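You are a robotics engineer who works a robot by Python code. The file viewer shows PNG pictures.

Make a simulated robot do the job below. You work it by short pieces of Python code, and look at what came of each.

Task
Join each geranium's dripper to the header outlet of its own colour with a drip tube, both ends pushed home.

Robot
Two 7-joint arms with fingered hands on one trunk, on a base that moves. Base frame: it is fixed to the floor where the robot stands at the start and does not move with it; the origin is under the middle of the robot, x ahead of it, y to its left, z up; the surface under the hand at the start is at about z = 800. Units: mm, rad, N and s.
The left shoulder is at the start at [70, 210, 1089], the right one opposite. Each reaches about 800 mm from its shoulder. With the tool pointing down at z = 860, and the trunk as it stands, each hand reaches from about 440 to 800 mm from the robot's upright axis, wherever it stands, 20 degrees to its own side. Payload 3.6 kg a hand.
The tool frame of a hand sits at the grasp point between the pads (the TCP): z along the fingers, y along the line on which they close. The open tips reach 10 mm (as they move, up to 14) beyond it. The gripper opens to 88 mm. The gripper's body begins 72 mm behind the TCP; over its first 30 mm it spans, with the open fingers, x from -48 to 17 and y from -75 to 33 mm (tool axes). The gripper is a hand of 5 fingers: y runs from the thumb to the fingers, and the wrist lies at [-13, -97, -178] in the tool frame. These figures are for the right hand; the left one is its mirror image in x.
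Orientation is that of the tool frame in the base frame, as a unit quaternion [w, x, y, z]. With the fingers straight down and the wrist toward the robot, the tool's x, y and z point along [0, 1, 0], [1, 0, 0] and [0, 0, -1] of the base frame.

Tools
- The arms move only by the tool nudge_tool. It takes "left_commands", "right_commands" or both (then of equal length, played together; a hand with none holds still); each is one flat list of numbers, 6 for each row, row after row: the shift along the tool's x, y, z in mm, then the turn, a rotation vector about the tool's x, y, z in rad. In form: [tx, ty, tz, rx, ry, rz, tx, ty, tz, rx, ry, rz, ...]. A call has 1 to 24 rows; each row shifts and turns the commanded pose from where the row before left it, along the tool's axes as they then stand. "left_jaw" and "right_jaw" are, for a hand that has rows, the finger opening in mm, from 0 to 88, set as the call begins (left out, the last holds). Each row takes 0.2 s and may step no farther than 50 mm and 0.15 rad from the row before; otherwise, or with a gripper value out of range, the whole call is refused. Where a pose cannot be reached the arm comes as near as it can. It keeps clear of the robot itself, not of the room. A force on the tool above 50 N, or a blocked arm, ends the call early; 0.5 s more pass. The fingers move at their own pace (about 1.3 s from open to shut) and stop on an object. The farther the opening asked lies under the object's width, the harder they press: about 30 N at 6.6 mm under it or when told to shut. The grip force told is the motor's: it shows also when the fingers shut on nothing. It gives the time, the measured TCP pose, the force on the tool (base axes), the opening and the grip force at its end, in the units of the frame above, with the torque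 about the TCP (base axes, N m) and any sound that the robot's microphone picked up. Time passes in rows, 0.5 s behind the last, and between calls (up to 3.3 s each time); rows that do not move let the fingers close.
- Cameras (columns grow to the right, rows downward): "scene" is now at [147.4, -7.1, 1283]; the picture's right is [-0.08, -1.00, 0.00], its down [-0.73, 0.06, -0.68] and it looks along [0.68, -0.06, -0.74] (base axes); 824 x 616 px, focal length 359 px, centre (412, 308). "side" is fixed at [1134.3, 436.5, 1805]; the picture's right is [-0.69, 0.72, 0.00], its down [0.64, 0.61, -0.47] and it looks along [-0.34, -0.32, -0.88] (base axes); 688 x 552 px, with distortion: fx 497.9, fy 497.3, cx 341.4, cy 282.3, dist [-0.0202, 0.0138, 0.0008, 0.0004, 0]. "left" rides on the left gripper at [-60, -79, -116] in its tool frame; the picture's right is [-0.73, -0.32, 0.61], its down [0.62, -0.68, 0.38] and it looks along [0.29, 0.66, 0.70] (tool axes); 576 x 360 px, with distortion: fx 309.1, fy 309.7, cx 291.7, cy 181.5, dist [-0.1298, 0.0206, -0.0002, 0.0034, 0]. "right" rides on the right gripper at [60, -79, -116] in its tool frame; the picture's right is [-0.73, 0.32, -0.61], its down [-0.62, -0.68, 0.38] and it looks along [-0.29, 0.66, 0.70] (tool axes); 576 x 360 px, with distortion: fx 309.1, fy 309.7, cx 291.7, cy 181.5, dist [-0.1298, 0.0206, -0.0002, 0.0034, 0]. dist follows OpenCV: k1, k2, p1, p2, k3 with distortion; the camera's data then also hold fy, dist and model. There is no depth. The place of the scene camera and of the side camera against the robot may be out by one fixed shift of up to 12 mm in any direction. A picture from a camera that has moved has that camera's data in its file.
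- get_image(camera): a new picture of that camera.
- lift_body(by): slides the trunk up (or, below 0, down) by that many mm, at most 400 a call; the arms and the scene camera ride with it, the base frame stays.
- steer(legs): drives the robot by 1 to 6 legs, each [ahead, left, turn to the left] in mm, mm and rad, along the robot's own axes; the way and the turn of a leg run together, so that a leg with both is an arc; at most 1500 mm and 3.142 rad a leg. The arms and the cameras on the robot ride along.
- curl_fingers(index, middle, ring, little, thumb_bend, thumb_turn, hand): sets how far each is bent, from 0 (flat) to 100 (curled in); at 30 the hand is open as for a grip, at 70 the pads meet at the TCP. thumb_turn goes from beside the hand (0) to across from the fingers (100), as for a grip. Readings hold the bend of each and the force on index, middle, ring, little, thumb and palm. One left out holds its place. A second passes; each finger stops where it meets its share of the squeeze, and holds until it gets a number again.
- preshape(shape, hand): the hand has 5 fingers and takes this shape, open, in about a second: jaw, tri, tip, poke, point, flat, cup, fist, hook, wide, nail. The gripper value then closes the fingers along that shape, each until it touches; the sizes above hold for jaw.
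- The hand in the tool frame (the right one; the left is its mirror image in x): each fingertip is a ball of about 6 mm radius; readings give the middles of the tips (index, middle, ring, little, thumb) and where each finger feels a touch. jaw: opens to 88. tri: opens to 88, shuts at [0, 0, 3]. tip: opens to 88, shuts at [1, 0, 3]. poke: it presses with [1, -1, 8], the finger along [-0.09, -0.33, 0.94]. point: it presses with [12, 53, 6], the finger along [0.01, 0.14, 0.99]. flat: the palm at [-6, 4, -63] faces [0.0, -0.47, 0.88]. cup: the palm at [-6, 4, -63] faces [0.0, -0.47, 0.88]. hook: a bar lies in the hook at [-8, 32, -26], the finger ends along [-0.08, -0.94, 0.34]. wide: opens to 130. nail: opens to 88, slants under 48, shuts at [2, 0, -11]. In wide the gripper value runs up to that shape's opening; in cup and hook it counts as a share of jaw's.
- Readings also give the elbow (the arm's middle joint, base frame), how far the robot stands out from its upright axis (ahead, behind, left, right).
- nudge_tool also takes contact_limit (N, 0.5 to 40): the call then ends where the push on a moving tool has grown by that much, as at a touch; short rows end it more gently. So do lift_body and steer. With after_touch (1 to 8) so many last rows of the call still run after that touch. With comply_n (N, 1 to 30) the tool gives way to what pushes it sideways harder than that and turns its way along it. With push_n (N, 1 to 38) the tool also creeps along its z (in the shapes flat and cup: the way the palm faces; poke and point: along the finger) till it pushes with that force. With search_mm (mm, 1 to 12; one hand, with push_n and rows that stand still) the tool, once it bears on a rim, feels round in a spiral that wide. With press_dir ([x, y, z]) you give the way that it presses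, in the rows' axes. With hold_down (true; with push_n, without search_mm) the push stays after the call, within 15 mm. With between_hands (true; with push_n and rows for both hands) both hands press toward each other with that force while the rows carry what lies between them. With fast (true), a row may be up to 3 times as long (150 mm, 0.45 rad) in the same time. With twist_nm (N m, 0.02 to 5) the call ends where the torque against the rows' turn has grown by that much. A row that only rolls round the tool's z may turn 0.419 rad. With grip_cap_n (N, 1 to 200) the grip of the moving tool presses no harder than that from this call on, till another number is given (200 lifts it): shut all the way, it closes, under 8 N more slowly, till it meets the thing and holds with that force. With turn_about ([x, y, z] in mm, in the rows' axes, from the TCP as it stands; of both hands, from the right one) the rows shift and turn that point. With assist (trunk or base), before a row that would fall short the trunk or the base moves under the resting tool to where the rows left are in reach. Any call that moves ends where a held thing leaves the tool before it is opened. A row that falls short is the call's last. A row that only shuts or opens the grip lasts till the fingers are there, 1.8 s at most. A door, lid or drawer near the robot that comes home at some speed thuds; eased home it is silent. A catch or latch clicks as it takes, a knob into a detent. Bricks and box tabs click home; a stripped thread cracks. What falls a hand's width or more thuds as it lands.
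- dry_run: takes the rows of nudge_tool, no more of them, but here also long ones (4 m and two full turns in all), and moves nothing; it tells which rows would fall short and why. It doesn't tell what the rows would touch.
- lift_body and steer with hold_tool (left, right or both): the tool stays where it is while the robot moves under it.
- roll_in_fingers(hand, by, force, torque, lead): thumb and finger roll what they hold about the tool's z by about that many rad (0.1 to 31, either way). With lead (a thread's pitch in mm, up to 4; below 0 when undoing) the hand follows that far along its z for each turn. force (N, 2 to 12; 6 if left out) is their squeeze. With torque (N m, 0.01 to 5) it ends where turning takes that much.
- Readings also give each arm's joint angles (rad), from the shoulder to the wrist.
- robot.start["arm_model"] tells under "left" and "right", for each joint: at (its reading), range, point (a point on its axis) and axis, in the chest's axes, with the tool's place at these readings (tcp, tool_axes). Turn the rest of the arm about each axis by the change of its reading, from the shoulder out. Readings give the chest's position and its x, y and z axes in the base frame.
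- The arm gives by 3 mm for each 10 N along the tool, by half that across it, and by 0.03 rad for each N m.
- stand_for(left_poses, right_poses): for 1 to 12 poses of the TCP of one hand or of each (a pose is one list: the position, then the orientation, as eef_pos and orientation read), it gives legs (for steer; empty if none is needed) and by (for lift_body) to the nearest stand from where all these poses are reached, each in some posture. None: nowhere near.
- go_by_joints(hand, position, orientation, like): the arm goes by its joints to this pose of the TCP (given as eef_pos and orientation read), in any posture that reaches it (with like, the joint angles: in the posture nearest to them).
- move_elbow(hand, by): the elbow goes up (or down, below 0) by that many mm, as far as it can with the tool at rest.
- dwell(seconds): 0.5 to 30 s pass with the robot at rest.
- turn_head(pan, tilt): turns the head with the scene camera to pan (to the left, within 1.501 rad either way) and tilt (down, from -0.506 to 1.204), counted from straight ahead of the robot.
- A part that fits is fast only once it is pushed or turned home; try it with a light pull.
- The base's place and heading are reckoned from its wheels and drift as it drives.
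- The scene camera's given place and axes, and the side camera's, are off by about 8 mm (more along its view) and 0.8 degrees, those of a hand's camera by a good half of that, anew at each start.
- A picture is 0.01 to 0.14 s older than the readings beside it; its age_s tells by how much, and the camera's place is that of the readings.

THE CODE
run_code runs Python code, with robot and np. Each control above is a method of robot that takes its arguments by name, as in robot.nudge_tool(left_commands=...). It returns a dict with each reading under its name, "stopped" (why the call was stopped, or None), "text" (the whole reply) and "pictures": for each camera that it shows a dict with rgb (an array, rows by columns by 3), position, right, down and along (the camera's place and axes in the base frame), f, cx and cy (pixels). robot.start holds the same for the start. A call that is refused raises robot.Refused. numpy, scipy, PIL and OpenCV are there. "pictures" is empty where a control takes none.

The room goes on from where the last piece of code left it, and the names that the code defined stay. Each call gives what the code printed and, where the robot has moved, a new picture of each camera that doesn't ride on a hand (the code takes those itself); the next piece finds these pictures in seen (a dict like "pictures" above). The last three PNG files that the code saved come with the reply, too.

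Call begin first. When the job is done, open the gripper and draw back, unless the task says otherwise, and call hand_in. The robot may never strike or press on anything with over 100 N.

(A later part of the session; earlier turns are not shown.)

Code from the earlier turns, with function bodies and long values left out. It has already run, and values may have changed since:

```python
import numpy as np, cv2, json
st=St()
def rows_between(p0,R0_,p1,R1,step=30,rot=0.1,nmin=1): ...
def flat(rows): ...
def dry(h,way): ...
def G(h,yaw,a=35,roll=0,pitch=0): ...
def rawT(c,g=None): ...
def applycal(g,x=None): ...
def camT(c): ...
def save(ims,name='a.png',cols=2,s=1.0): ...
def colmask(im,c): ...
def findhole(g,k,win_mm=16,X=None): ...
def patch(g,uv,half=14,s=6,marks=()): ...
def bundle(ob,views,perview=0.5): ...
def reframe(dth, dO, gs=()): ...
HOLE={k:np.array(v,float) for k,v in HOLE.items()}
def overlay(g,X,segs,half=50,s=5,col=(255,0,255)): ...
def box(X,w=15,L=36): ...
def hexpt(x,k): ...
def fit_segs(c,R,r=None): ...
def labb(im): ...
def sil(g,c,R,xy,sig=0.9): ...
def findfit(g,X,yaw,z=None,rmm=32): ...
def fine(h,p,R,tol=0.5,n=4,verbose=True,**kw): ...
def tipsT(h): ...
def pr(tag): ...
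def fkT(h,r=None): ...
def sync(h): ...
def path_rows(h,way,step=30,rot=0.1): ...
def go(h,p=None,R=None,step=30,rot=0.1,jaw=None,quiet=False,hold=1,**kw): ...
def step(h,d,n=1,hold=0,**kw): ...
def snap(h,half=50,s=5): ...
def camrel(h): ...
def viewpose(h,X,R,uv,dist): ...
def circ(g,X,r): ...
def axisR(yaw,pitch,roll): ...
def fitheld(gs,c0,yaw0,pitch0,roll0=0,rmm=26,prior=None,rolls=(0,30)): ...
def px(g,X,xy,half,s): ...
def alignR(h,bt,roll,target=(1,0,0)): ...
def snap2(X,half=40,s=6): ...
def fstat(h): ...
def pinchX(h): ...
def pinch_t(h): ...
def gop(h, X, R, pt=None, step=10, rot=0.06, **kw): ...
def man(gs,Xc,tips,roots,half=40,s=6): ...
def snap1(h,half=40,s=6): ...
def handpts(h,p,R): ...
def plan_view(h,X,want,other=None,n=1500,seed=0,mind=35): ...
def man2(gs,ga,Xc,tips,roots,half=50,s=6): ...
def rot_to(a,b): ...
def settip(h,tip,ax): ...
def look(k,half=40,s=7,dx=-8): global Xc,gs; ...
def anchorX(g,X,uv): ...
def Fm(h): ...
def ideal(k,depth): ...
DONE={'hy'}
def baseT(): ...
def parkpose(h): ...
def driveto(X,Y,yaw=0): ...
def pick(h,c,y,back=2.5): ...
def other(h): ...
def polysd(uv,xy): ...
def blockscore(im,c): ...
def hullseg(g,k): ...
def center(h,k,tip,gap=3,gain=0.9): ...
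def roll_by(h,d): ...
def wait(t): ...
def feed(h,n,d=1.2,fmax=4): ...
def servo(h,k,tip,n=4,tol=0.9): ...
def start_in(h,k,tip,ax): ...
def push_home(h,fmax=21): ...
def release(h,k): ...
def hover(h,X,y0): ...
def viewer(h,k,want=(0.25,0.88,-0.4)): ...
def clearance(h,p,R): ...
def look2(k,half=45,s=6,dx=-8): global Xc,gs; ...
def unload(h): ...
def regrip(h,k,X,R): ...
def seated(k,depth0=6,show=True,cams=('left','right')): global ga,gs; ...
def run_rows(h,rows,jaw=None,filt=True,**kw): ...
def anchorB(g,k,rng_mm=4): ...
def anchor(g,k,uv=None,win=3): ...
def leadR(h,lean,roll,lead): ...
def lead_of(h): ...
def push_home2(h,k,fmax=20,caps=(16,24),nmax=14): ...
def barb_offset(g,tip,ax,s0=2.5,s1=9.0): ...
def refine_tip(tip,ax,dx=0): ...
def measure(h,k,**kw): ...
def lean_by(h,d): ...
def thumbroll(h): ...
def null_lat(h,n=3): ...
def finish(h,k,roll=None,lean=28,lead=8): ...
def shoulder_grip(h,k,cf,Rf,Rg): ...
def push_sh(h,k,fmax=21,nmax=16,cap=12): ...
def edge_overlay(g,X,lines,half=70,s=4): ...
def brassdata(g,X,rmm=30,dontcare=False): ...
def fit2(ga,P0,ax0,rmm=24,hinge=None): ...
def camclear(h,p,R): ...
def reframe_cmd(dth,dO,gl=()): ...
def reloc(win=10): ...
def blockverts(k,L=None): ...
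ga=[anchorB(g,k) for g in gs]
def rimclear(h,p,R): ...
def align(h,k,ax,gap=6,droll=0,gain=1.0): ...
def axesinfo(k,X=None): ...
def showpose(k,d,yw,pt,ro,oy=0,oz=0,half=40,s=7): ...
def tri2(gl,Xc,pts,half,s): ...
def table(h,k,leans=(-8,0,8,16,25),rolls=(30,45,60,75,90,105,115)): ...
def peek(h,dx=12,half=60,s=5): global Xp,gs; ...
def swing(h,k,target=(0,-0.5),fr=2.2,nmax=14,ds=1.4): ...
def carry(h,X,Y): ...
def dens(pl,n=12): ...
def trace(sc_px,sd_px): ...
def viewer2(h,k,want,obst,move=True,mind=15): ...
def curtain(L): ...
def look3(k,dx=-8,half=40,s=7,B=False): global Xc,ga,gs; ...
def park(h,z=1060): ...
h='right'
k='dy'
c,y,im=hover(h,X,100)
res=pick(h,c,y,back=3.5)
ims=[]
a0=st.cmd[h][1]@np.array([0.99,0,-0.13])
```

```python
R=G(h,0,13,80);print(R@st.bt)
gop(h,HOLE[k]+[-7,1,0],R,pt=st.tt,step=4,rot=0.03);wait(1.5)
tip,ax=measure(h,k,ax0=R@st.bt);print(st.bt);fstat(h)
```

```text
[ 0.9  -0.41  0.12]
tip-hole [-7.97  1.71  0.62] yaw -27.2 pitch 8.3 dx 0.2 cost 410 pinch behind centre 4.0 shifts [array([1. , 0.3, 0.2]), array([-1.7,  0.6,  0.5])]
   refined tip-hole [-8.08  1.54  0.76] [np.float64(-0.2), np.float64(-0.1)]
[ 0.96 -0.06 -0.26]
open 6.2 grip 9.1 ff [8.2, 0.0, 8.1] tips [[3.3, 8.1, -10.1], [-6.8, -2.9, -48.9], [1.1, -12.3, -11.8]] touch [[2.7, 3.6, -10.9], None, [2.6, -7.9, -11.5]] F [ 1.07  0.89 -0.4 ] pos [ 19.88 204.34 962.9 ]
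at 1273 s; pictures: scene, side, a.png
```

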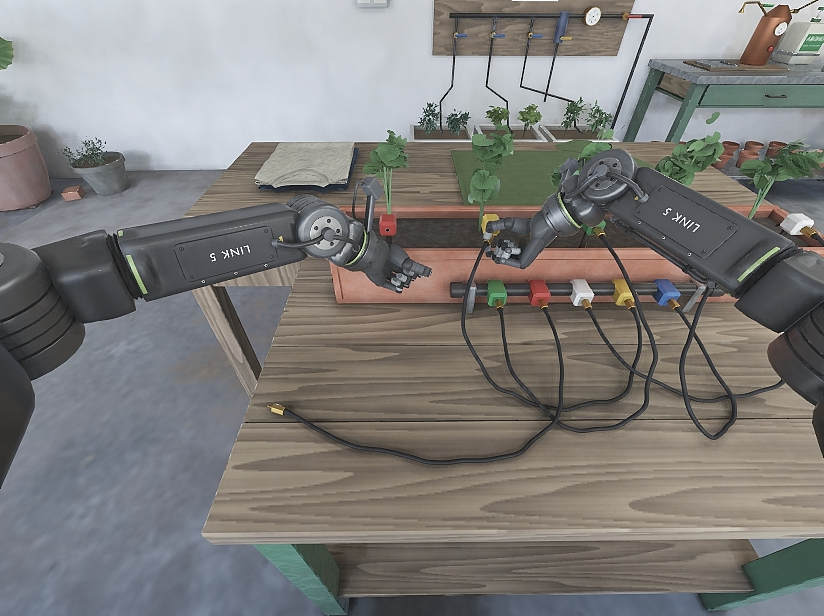

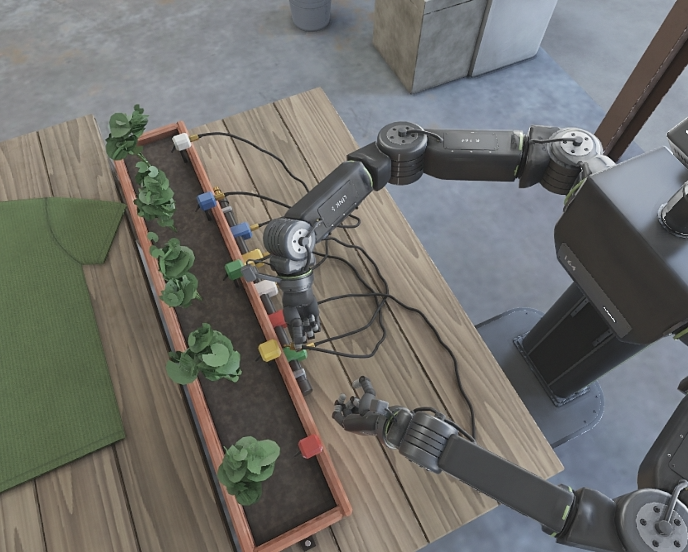

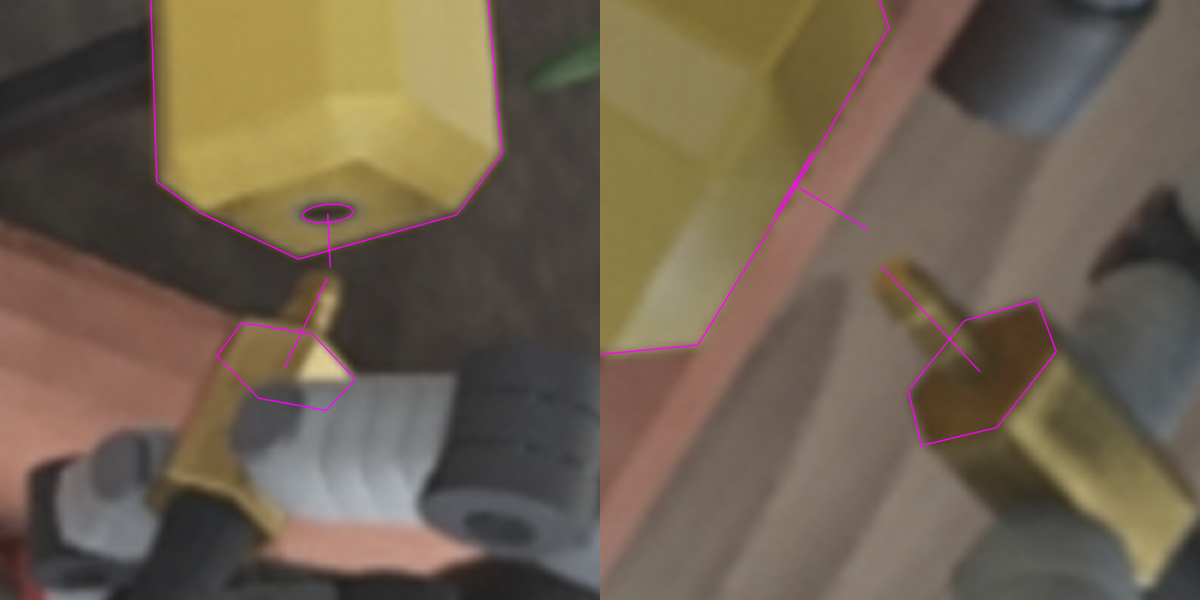

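```python
print(pinchX(h)-tip)
e=HOLE[k]+[-2.2,0.9,-0.2]-tip;step(h,e,n=3,hold=4);print(Fm(h),pinchX(h)-HOLE[k])
look3(k,dx=-6,half=30,s=9,B=True)
```

```text
[-22.58  12.18  -4.13]
[ 0.16 -0.05 -0.17] [-22.68  10.68  -3.88]
at 1278 s; pictures: scene, side, a.png
```

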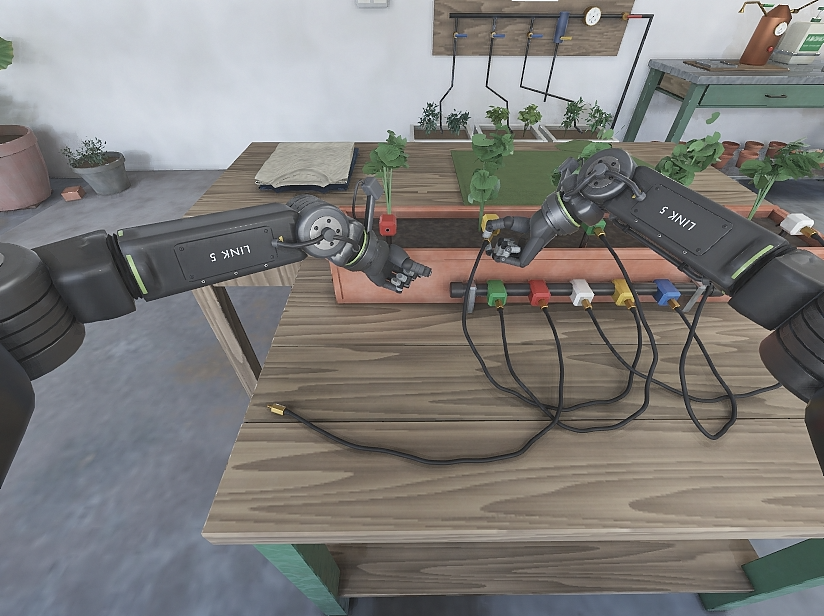

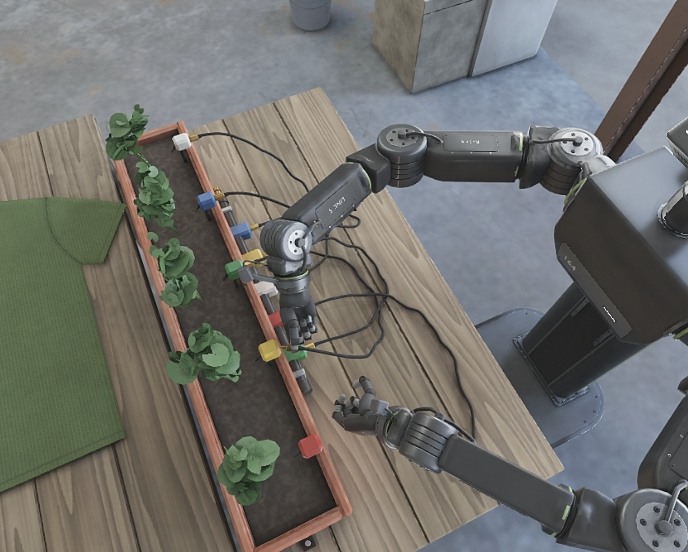

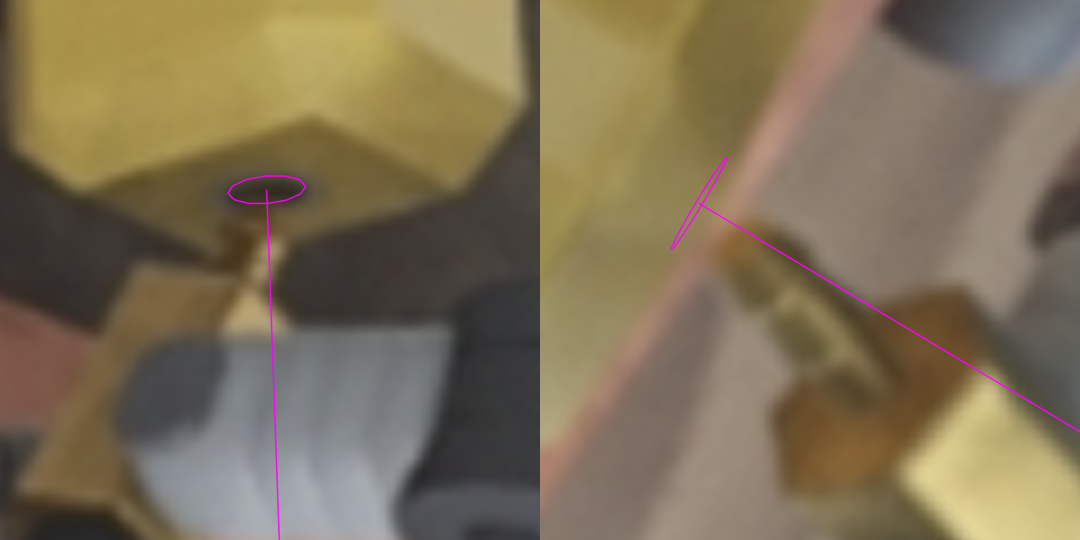

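```python
for i in range(7):
    step(h,[1.0,-0.35,0.1],hold=3,filt=False);F=Fm(h);print(pinchX(h)-HOLE[k],F)
    if F[0]<-1.6:break
swing(h,k,target=(5,-2.0),nmax=4,fr=2.6,ds=1.3)
step(h,[0,0,0],hold=2,filt=False);print(pinchX(h)-HOLE[k],Fm(h))
look3(k,dx=-12,half=35,s=8,B=True)
```

```text
[-25.1   12.82  -3.74] [ 0.52 -0.09 -0.02]
[-22.85  12.4   -4.36] [-0.15 -0.28 -0.09]
[-20.93  12.86  -3.65] [-0.26 -0.11 -0.05]
[-19.03  12.55  -4.85] [-0.89  0.08 -0.43]
[-18.88  12.49  -4.75] [-1.6   0.38 -0.83]
[-19.93  12.86  -3.61] [-3.7   1.03 -1.73]
[-19.9, 12.5, -4.4] F[-2.8, 1.1, -1.4]
[-18.4, 10.2, -5.3] F[-1.7, 1.5, -1.1]
[-19.5, 10.0, -2.9] F[-2.4, 1.3, -1.5]
[-21.0, 8.6, -4.1] F[-1.8, 1.3, -1.4]
[-20.98   8.22  -3.19] [-1.24  1.01 -1.2 ]
at 1289 s; pictures: scene, side, a.png
```

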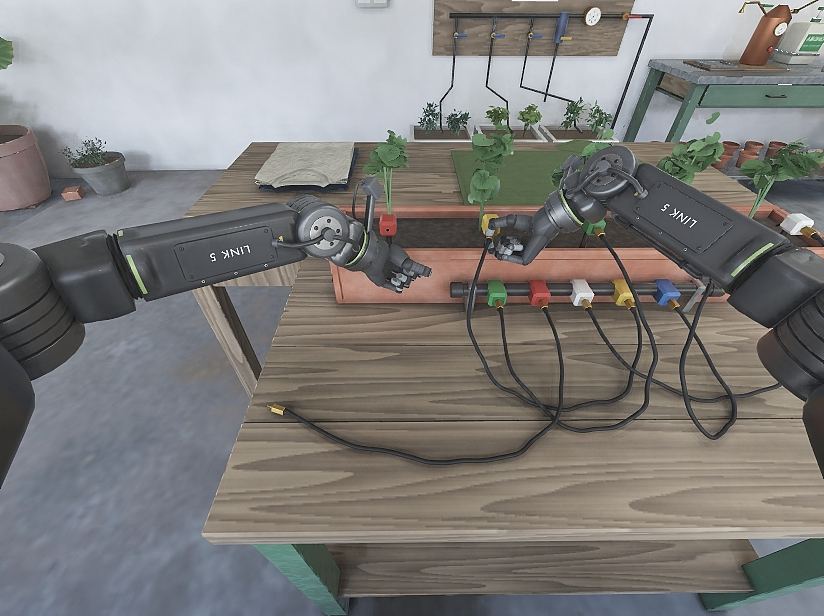

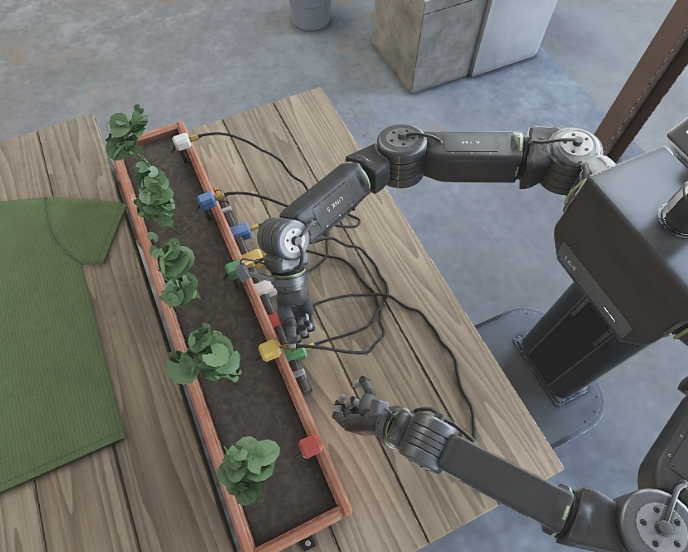

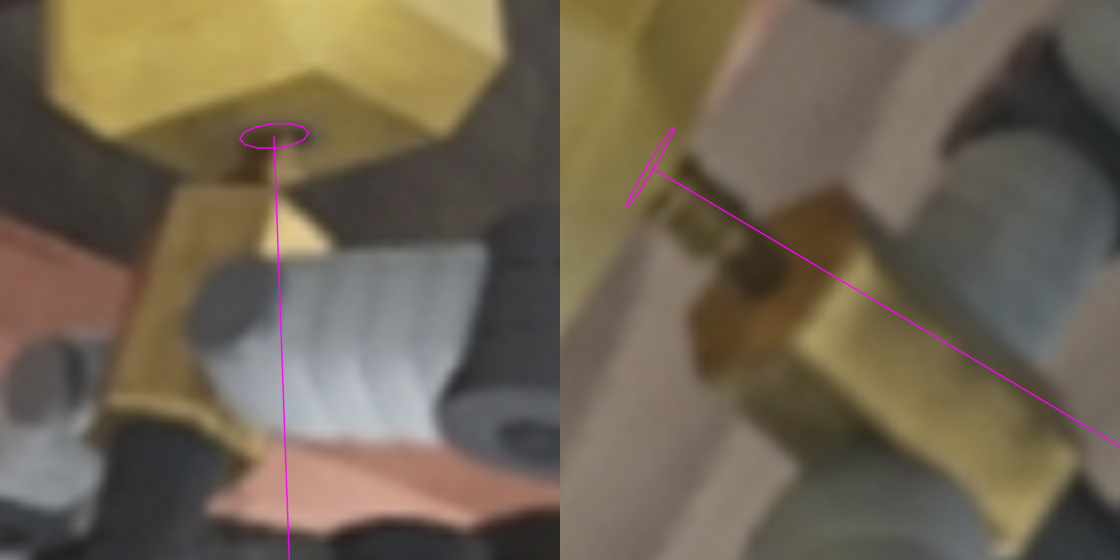

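```python
swing(h,k,target=(1.5,-0.5),nmax=7,fr=2.8,ds=1.3)
step(h,[0,0,0],hold=3,filt=False);print(pinchX(h)-HOLE[k],Fm(h));fstat(h)
look3(k,dx=-12,half=35,s=8,B=True);axesinfo(k,HOLE[k]+[-28,0,0])
```

```text
[-20.7, 6.6, -2.7] F[-1.6, 2.0, -1.3]
[-21.9, 5.5, -3.1] F[-2.4, 1.8, -0.9]
[-21.9, 4.9, -2.0] F[-2.3, 1.9, -1.2]
[-22.5, 3.6, -2.2] F[-0.8, 1.6, -1.3]
[-21.3, 1.8, -1.1] F[-1.9, 1.7, -2.0]
[-21.25   1.66  -1.03] [-1.55  1.79 -1.93]
open 5.4 grip 9.1 ff [9.2, 0.0, 7.4] tips [[3.1, 8.9, -10.2], [-6.8, -2.9, -48.9], [2.8, -11.2, -11.4]] touch [[3.3, 4.7, -9.9], None, [1.8, -6.8, -11.7]] F [-1.55  1.48 -1.7 ] pos [ 28.52 192.48 966.2 ]
left pos [-57. 176. 104.] [('X', [-0.05, -1.59]), ('Y', [-0.92, -0.35]), ('Z', [1.54, -0.28])]
right pos [ 38. -96. 100.] [('X', [-1.82, -1.07]), ('Y', [-1.13, 1.16]), ('Z', [-0.39, 1.52])]
at 1294 s; pictures: scene, side, a.png
```

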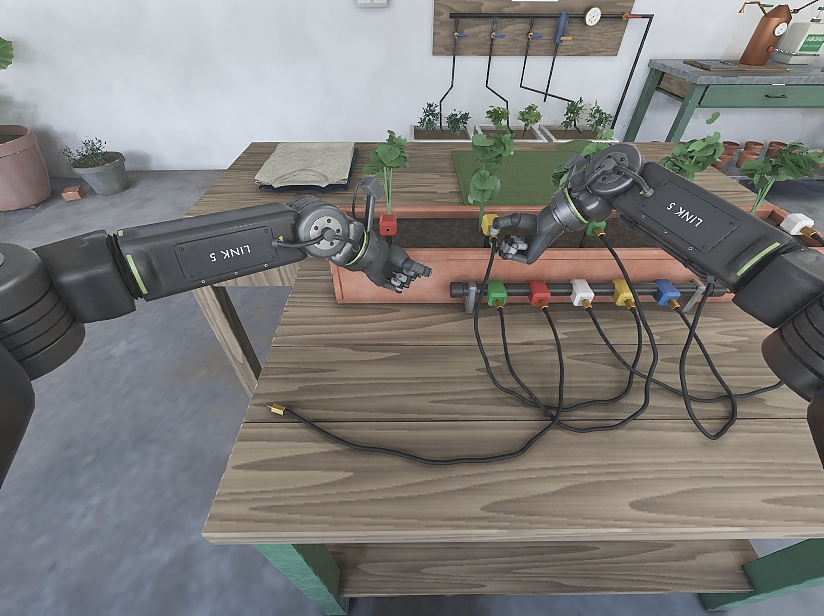

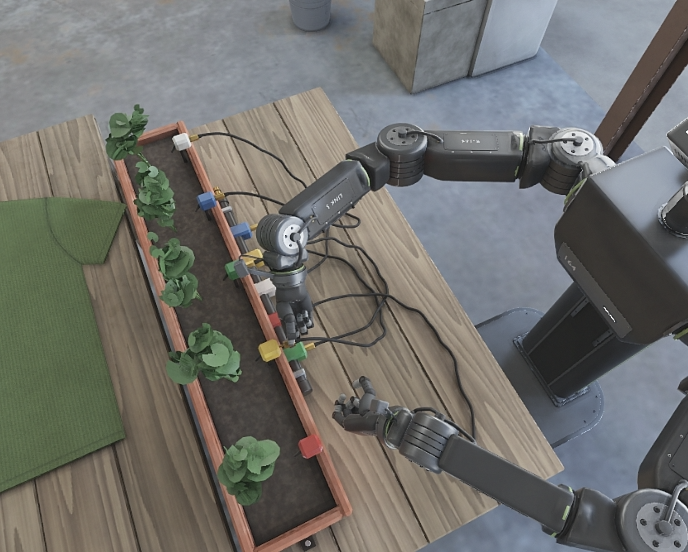

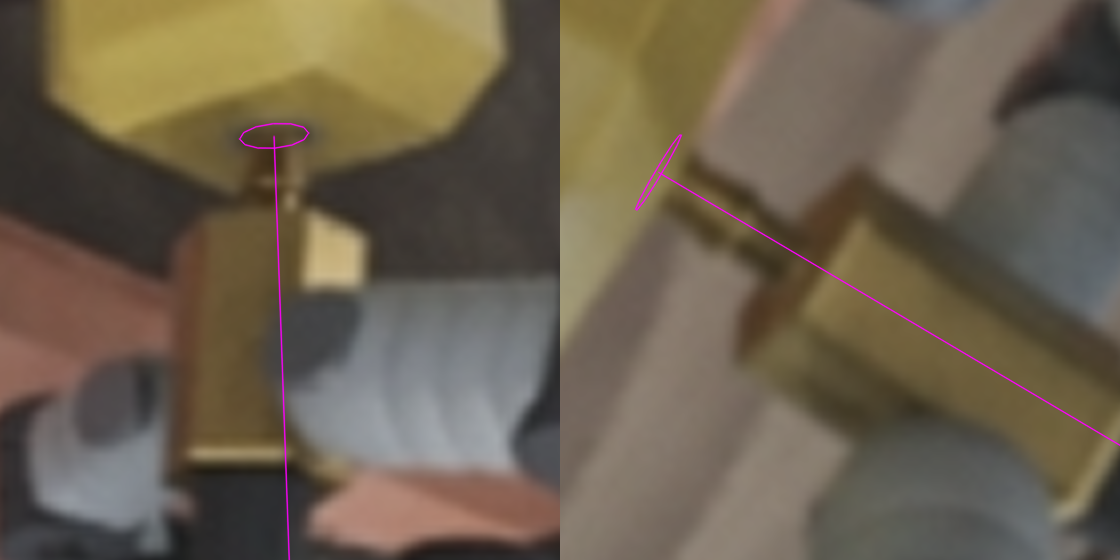

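```python
step(h,[0.3,-1.5,0.8],n=2,hold=3,filt=False);print(pinchX(h)-HOLE[k],Fm(h))
step(h,[0,0,0],hold=2,filt=False,jaw=0,grip_cap_n=14)
st.x0=st.cmd[h][0][0]-3
feed(h,5,1.1,5.5);print(pinchX(h)-HOLE[k],lead_of(h));fstat(h)
look3(k,dx=-12,half=35,s=8,B=True)
```

```text
[-21.63  -0.68  -0.53] [-1.94  1.39 -2.37]
4.1/2.5 F[-3.2, 1.4, -2.1] | 5.2/3.9 F[-4.8, 1.0, -3.0] | 6.3/4.2 F[-5.4, 1.0, -2.2] | 7.4/5.8 F[-5.3, 1.3, -2.7] | 8.5/6.2 F[-7.0, 1.3, -2.4]
[-18.12  -0.93  -1.54] -2.6922285971317237
open 5.6 grip 14.5 ff [14.2, 0.0, 11.3] tips [[3.1, 8.9, -10.2], [-6.8, -2.9, -48.9], [0.8, -10.7, -12.2]] touch [[3.2, 5.1, -10.2], None, [1.2, -6.9, -10.8]] F [-7.31  1.33 -4.  ] pos [ 32.7  190.09 965.9 ]
at 1300 s; pictures: scene, side, a.png
```

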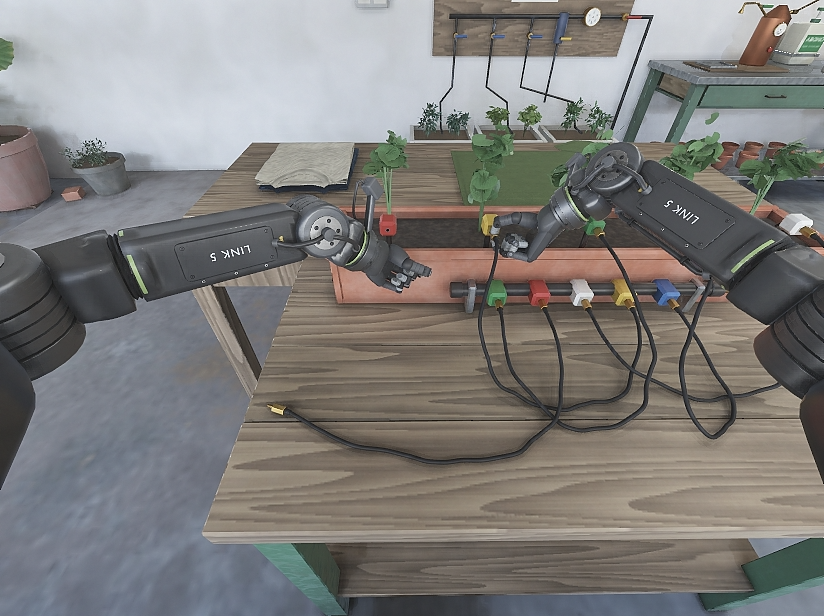

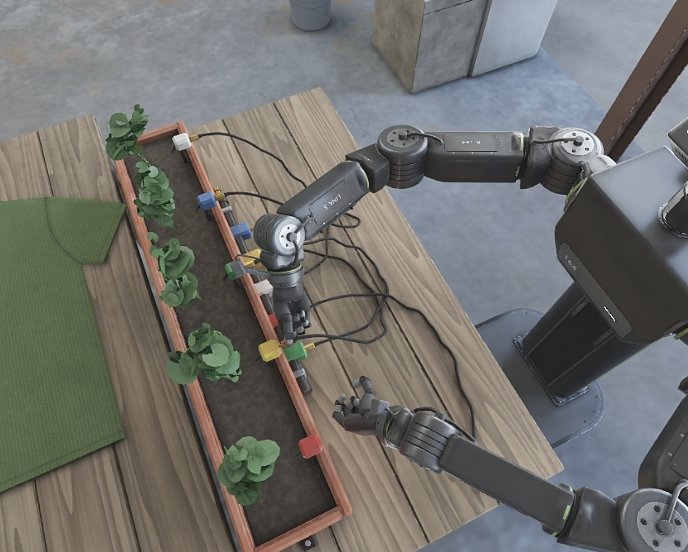

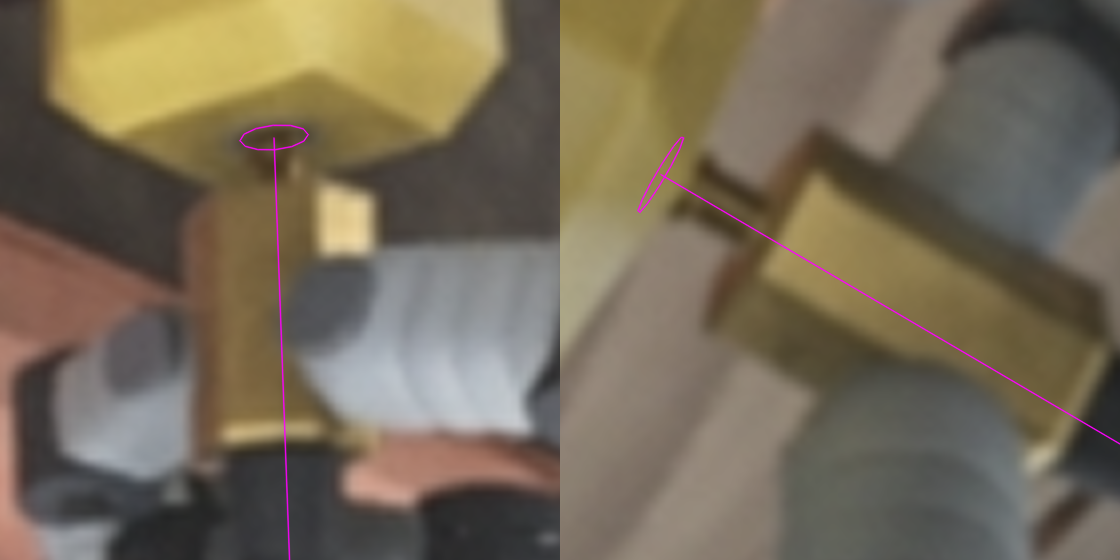

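```python
step(h,[0,0,-0.3],hold=2,filt=False,jaw=0,grip_cap_n=19)
s=feed(h,7,1.1,11.5);print(s,pinchX(h)-HOLE[k],lead_of(h));fstat(h)
look3(k,dx=-12,half=35,s=8,B=True)
```

```text
9.6/7.0 F[-8.4, 1.3, -3.4] | 10.7/7.1 F[-9.6, 1.2, -3.2] | 11.8/7.9 F[-10.4, 1.1, -2.6] | 12.9/9.3 F[-12.7, 1.5, -2.4]
False [-15.05  -1.61  -1.47] -2.6879047199164674
open 5.6 grip 19.0 ff [17.6, 0.0, 15.9] tips [[3.1, 8.9, -10.2], [-6.8, -2.9, -48.9], [0.9, -10.1, -12.6]] touch [[3.3, 5.2, -10.4], None, [1.0, -7.5, -11.4]] F [-12.78   0.97  -2.  ] pos [ 35.8  189.66 966.2 ]
at 1304 s; pictures: scene, side, a.png
```

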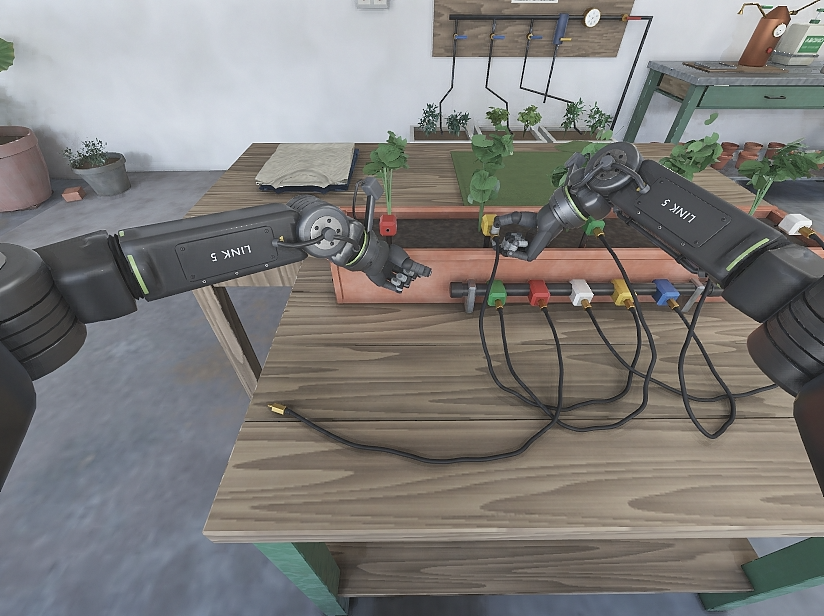

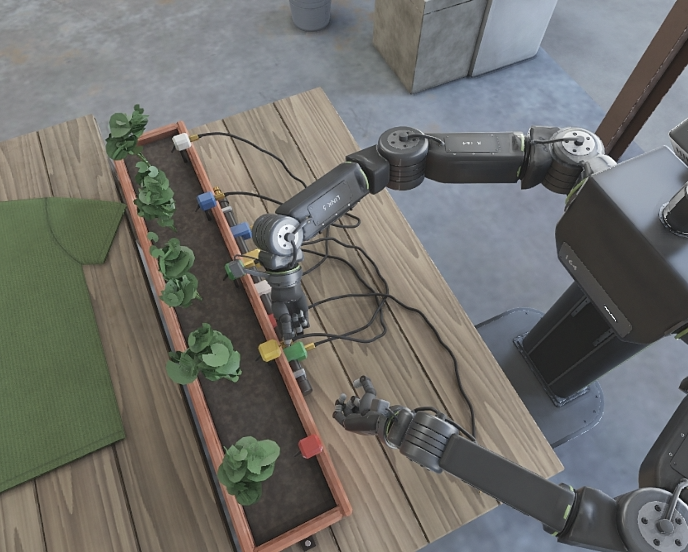

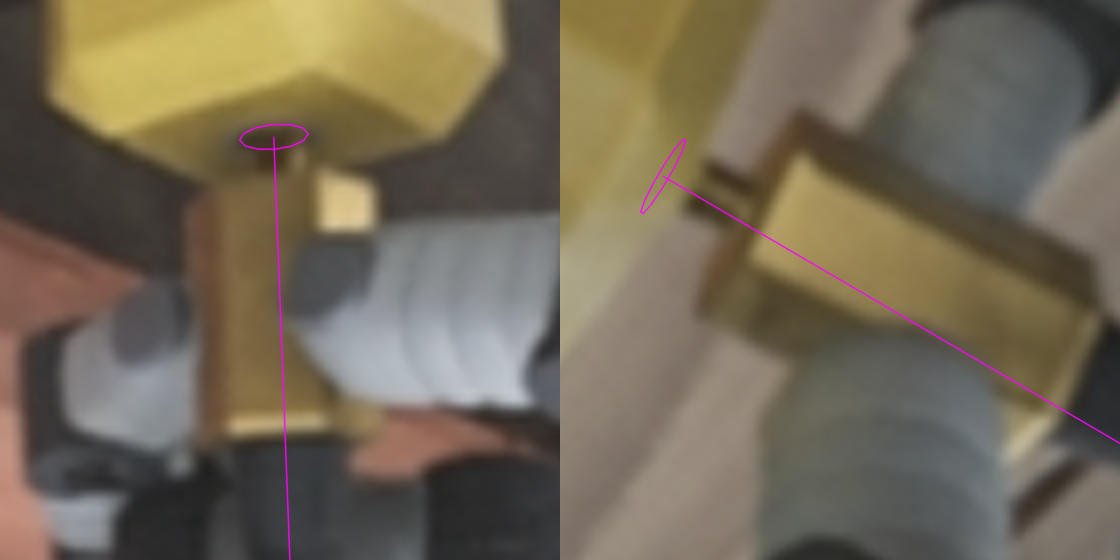

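```python
step(h,[0,1.2,-0.3],hold=3,filt=False,jaw=0,grip_cap_n=22);print(Fm(h))
s=feed(h,2,1.0,14);print(s,pinchX(h)-HOLE[k],lead_of(h))
unload(h);null_lat(h,2)
look3(k,dx=-12,half=35,s=8,B=True)
```

```text
[-12.29   0.88  -2.55]
13.9/8.9 F[-14.4, 1.0, -2.4]
False [-15.14  -0.73  -0.66] -1.9965501316532368
unloaded [-0.76  0.18  1.03] [ 35.26 181.81 969.97]
lat [-0.76  0.18  1.03]
at 1309 s; pictures: scene, side, a.png
```

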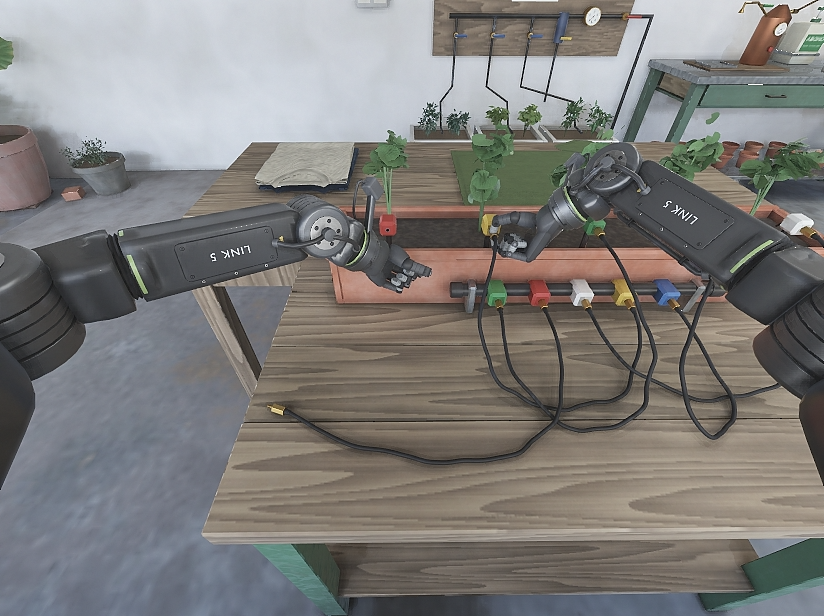

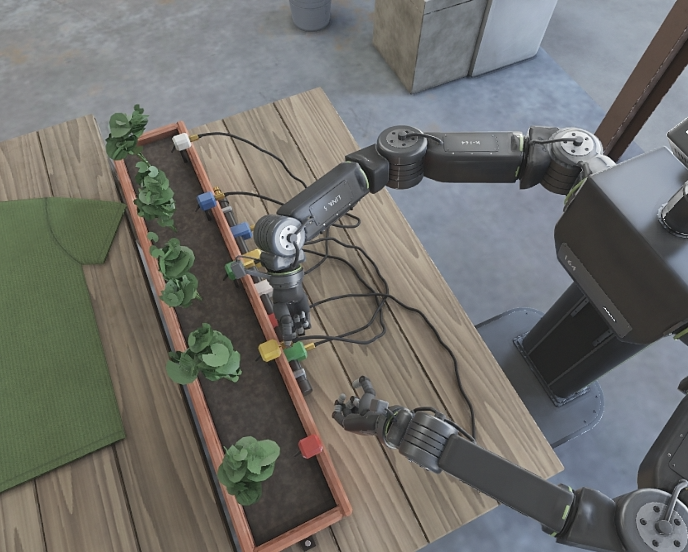

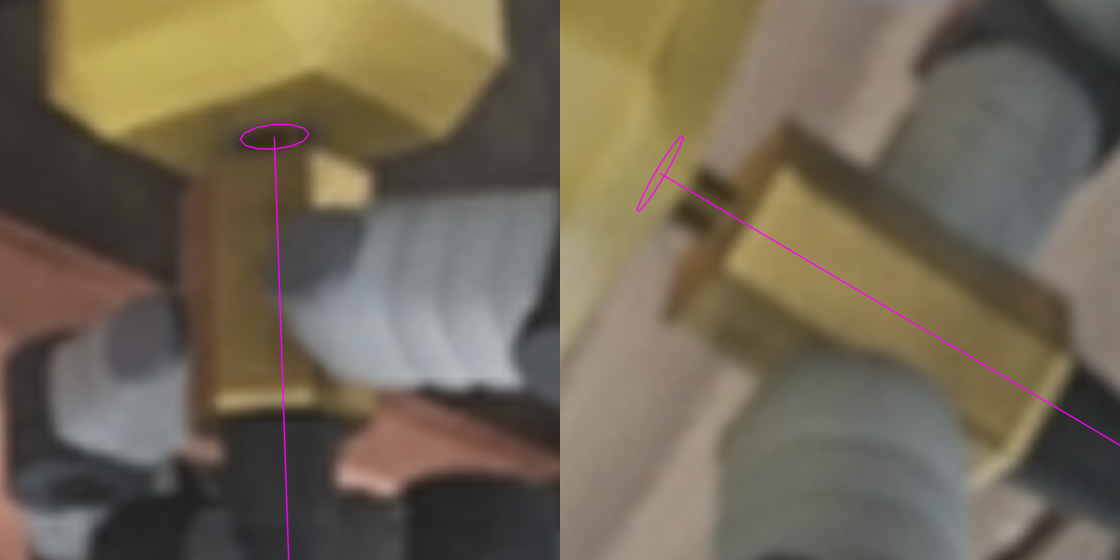

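```python
step(h,[0,0,0],n=4,jaw=24,filt=False)
Rg=leadR(h,25,72,5)
gop(h,HOLE[k]+[-31,0,0]-2*Rg[:,2],Rg,step=2,rot=0.03,contact_limit=3)
look3(k,dx=-20,half=45,s=6,B=True);print([g.get('shift') for g in ga],pinchX(h)-HOLE[k]);axesinfo(k,HOLE[k]+[-28,0,0])
```

```text
[array([-0.15,  0.24, -0.52]), array([-0.07,  0.98,  0.79])] [-33.65  -1.48  -0.61]
left pos [-58. 177. 105.] [('X', [-0.04, -1.58]), ('Y', [-0.92, -0.35]), ('Z', [1.53, -0.28])]
right pos [  9. -91. 111.] [('X', [-2.03, -0.72]), ('Y', [-0.63, 1.54]), ('Z', [-0.35, 1.34])]
at 1313 s; pictures: scene, side, a.png
```

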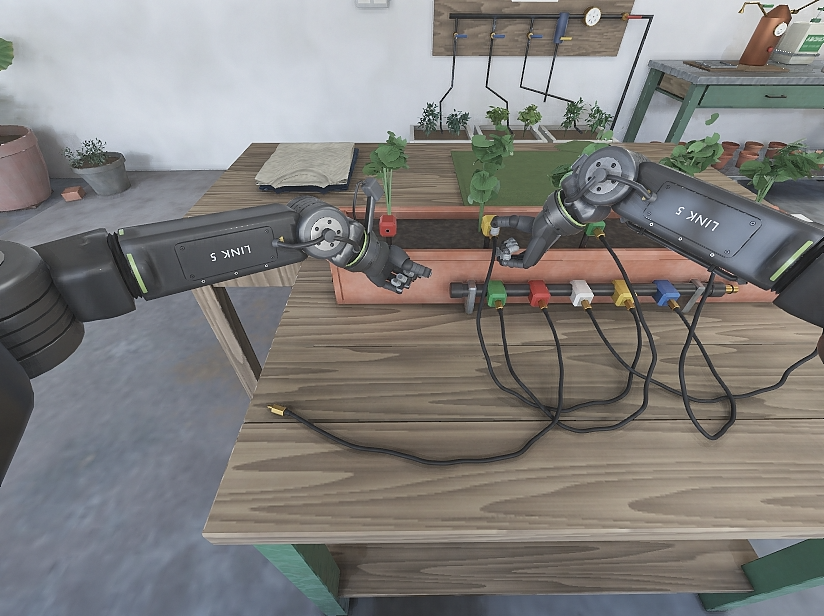

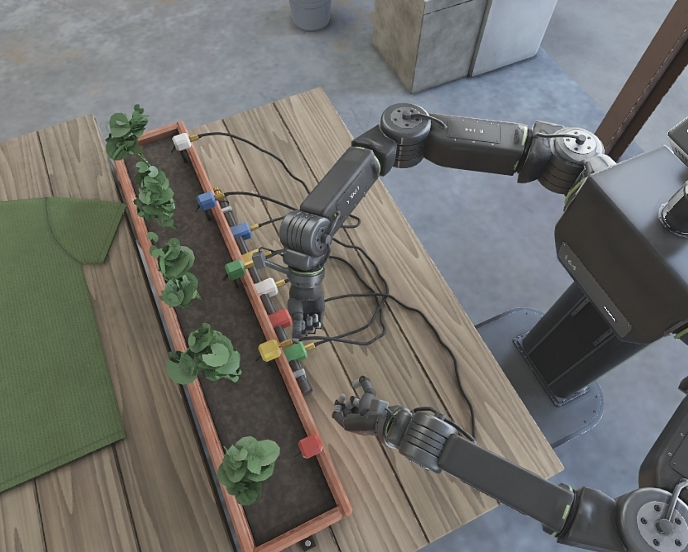

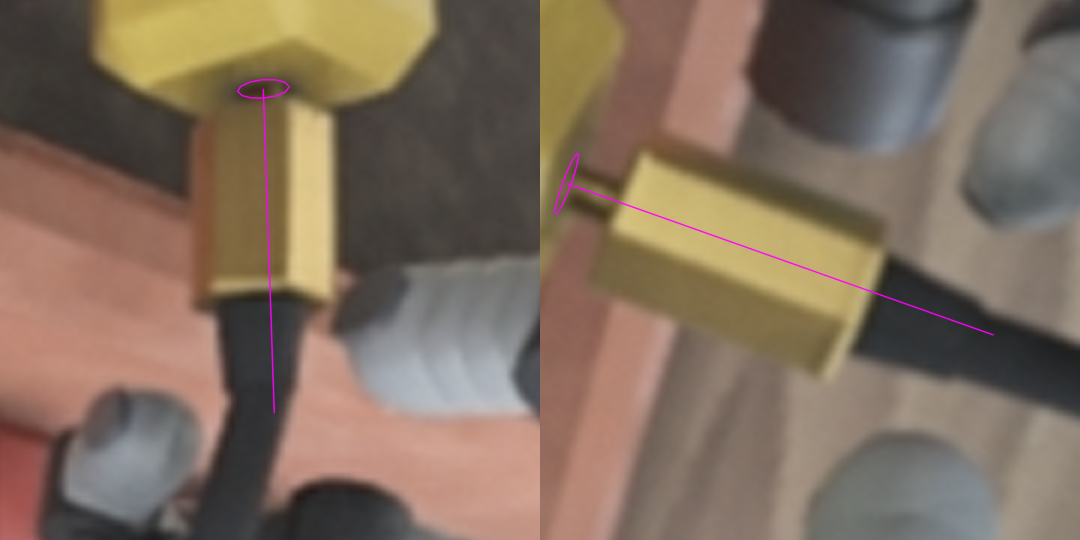

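```python
regrip(h,k,HOLE[k]+[-31,1.5,-0.8],Rg)
look3(k,dx=-20,half=45,s=6,B=True)
```

```text
open 1.6 grip 9.6 ff [7.7, 0.0, 5.4] tips [[2.6, 4.7, -10.2], [-6.9, -3.3, -47.0], [1.9, -10.0, -11.7]] touch [[2.8, 2.5, -9.6], None, [3.1, -5.4, -11.2]] F [-1.07 -0.57  0.1 ] pos [ 22.07 191.25 964.6 ]
[ 19.62 181.58 970.29] [-0.4  -0.12  0.01]
at 1316 s; pictures: scene, side, a.png
```

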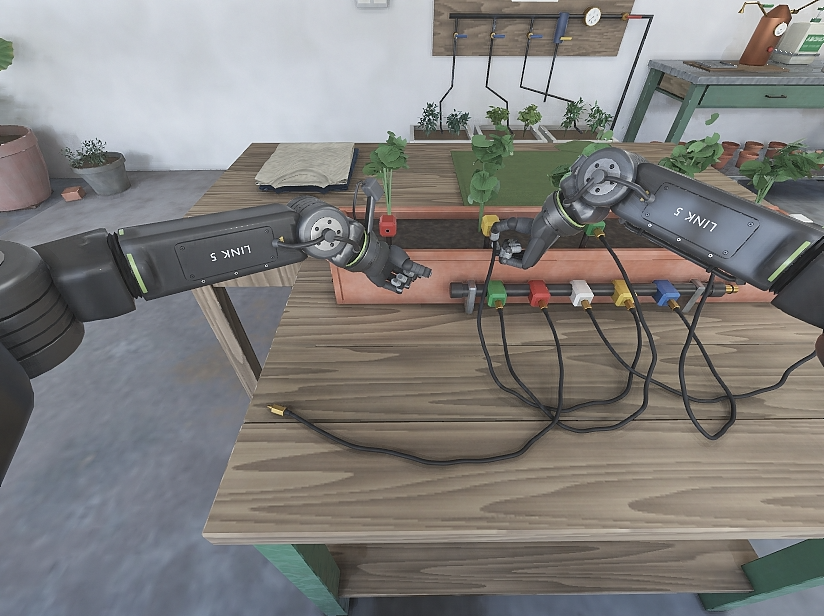

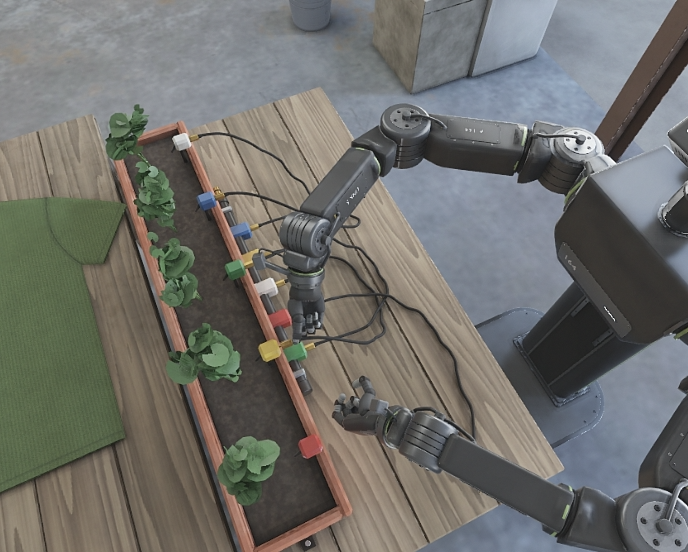

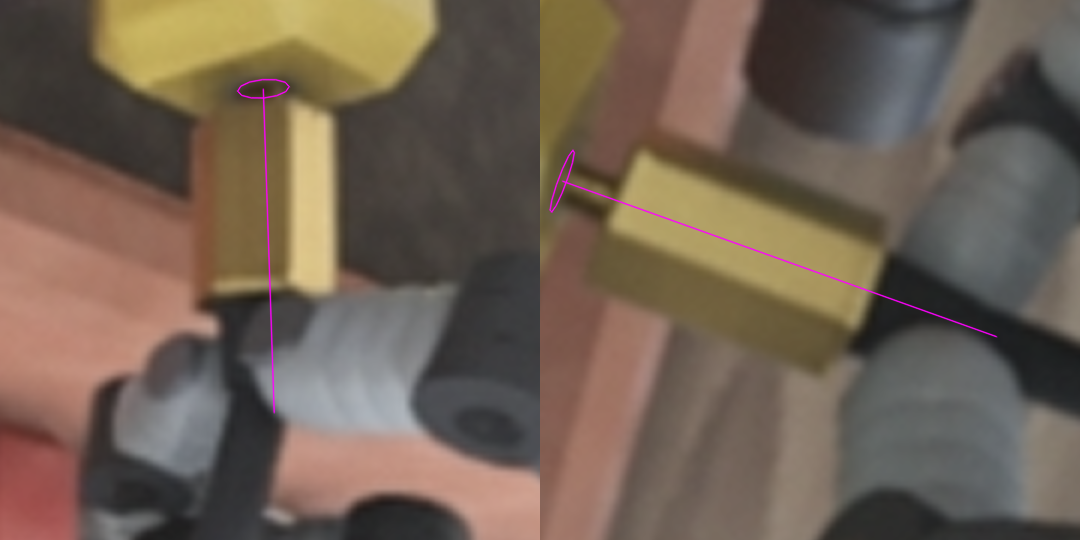

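```python
step(h,[0,-1.2,0],hold=3,filt=False);print(Fm(h),pinchX(h)-HOLE[k])
st.x0=st.cmd[h][0][0]-7.4
s=push_sh(h,k,fmax=19);print(s)
if s: feed(h,2,1.0,fmax=14.5)
look3(k,dx=-16,half=45,s=6,B=True)
```

```text
[-0.85  0.27 -0.3 ] [-30.37   1.29  -0.06]
  > heard: snap
x-29.9 F[-1.7, 0.0, 0.2] ld-1.2 w14.2 | x-30.3 F[-5.5, -0.1, -0.1] ld-2.3 w14.0 | x-30.0 F[-7.1, -0.5, 0.2] ld-2.3 w14.0 | x-29.7 F[-10.5, 0.1, 0.2] ld-2.3 w14.0 | x-28.9 F[-15.3, 0.3, 0.1] ld-3.0 w15.6 | x-26.2 F[-14.9, 0.5, -0.1] ld-3.0 w15.6 | x-25.3 F[-13.4, 0.2, 0.0] ld-3.0 w15.6
open 2.9 grip 12.4 ff [18.4, 0.1, 7.4] tips [[4.8, 5.8, -10.0], [-6.8, -2.3, -50.3], [1.1, -9.2, -12.0]] touch [[4.6, 1.8, -7.9], None, [1.3, -4.4, -11.9]] F [-13.25   0.18   0.1 ] pos [ 26.82 191.9  965.  ]
16.8/13.0 F[-14.3, 0.3, 0.1] | 17.8/13.0 F[-16.9, 0.1, 0.4]
True
18.8/13.0 F[-17.3, -0.1, -0.0]
at 1327 s; pictures: scene, side, a.png
```

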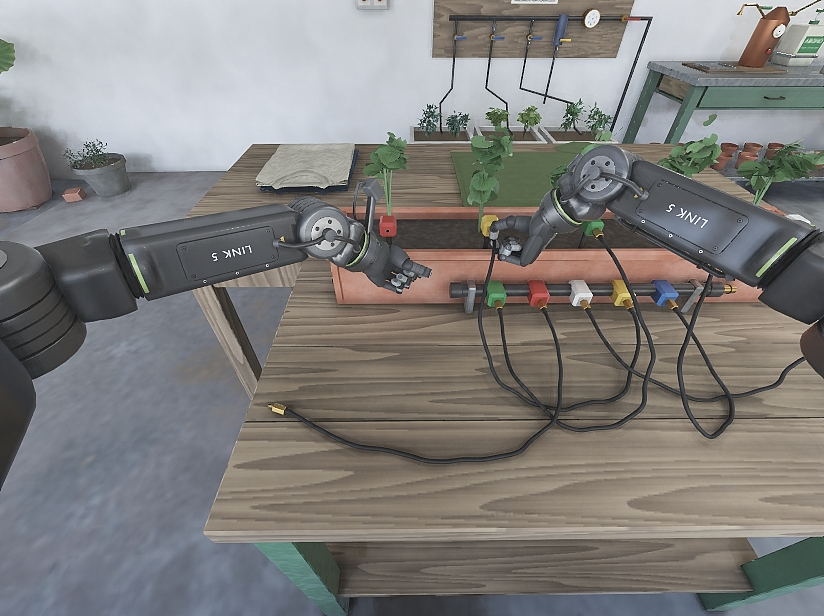

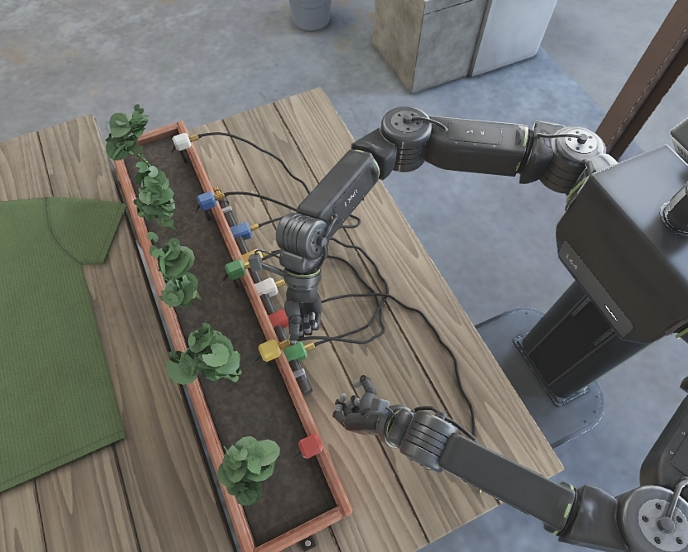

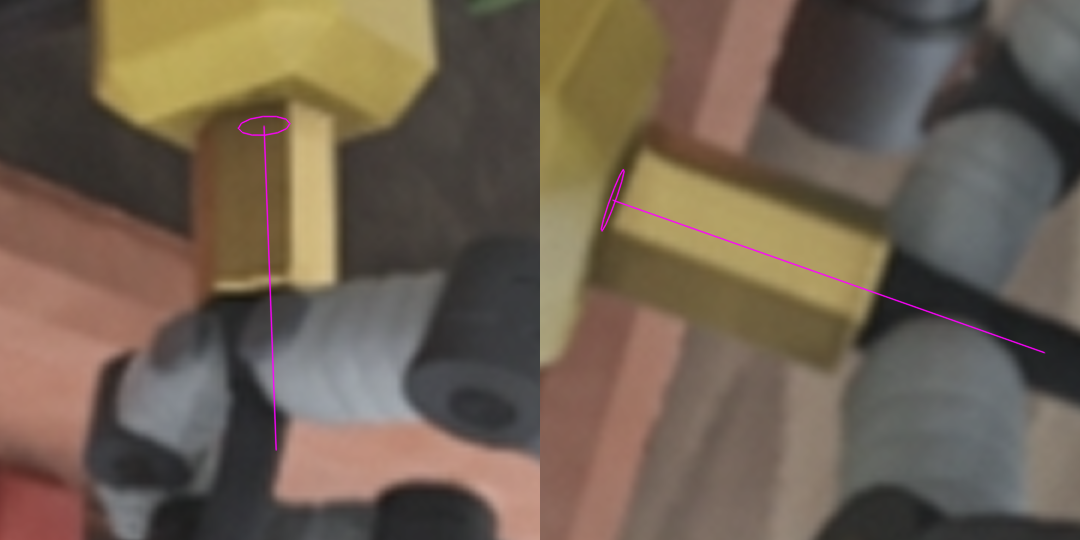

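```python
release(h,k);DONE.add(k)
go('right',st.cmd['right'][0]+[-50,-10,70],None,quiet=True)
go('left',st.cmd['left'][0]+[-60,30,80],None,quiet=True)
park('left');park('right')
driveto(-700,500);reloc()
```

```text
pull 13.4:-13.9 13.4:-11.9 12.9:-4.9 12.3:0.3 11.6:3.7
left at [-200.29  588.22 1060.5 ] err [-3.   -0.81  0.5 ] 0.005 F [ 1.04 -0.28 -0.4 ] open 25.2 grip 0.1
reloc [0.97 2.17] deg 0.08 [(0, 'dr', 0.0), (1, 'dr', 0.1), (2, 'dr', 0.0)]
base (array([-701.12,  501.18]), np.float64(0.001838894603477581))
at 1347 s; pictures: scene, side, a.png
```

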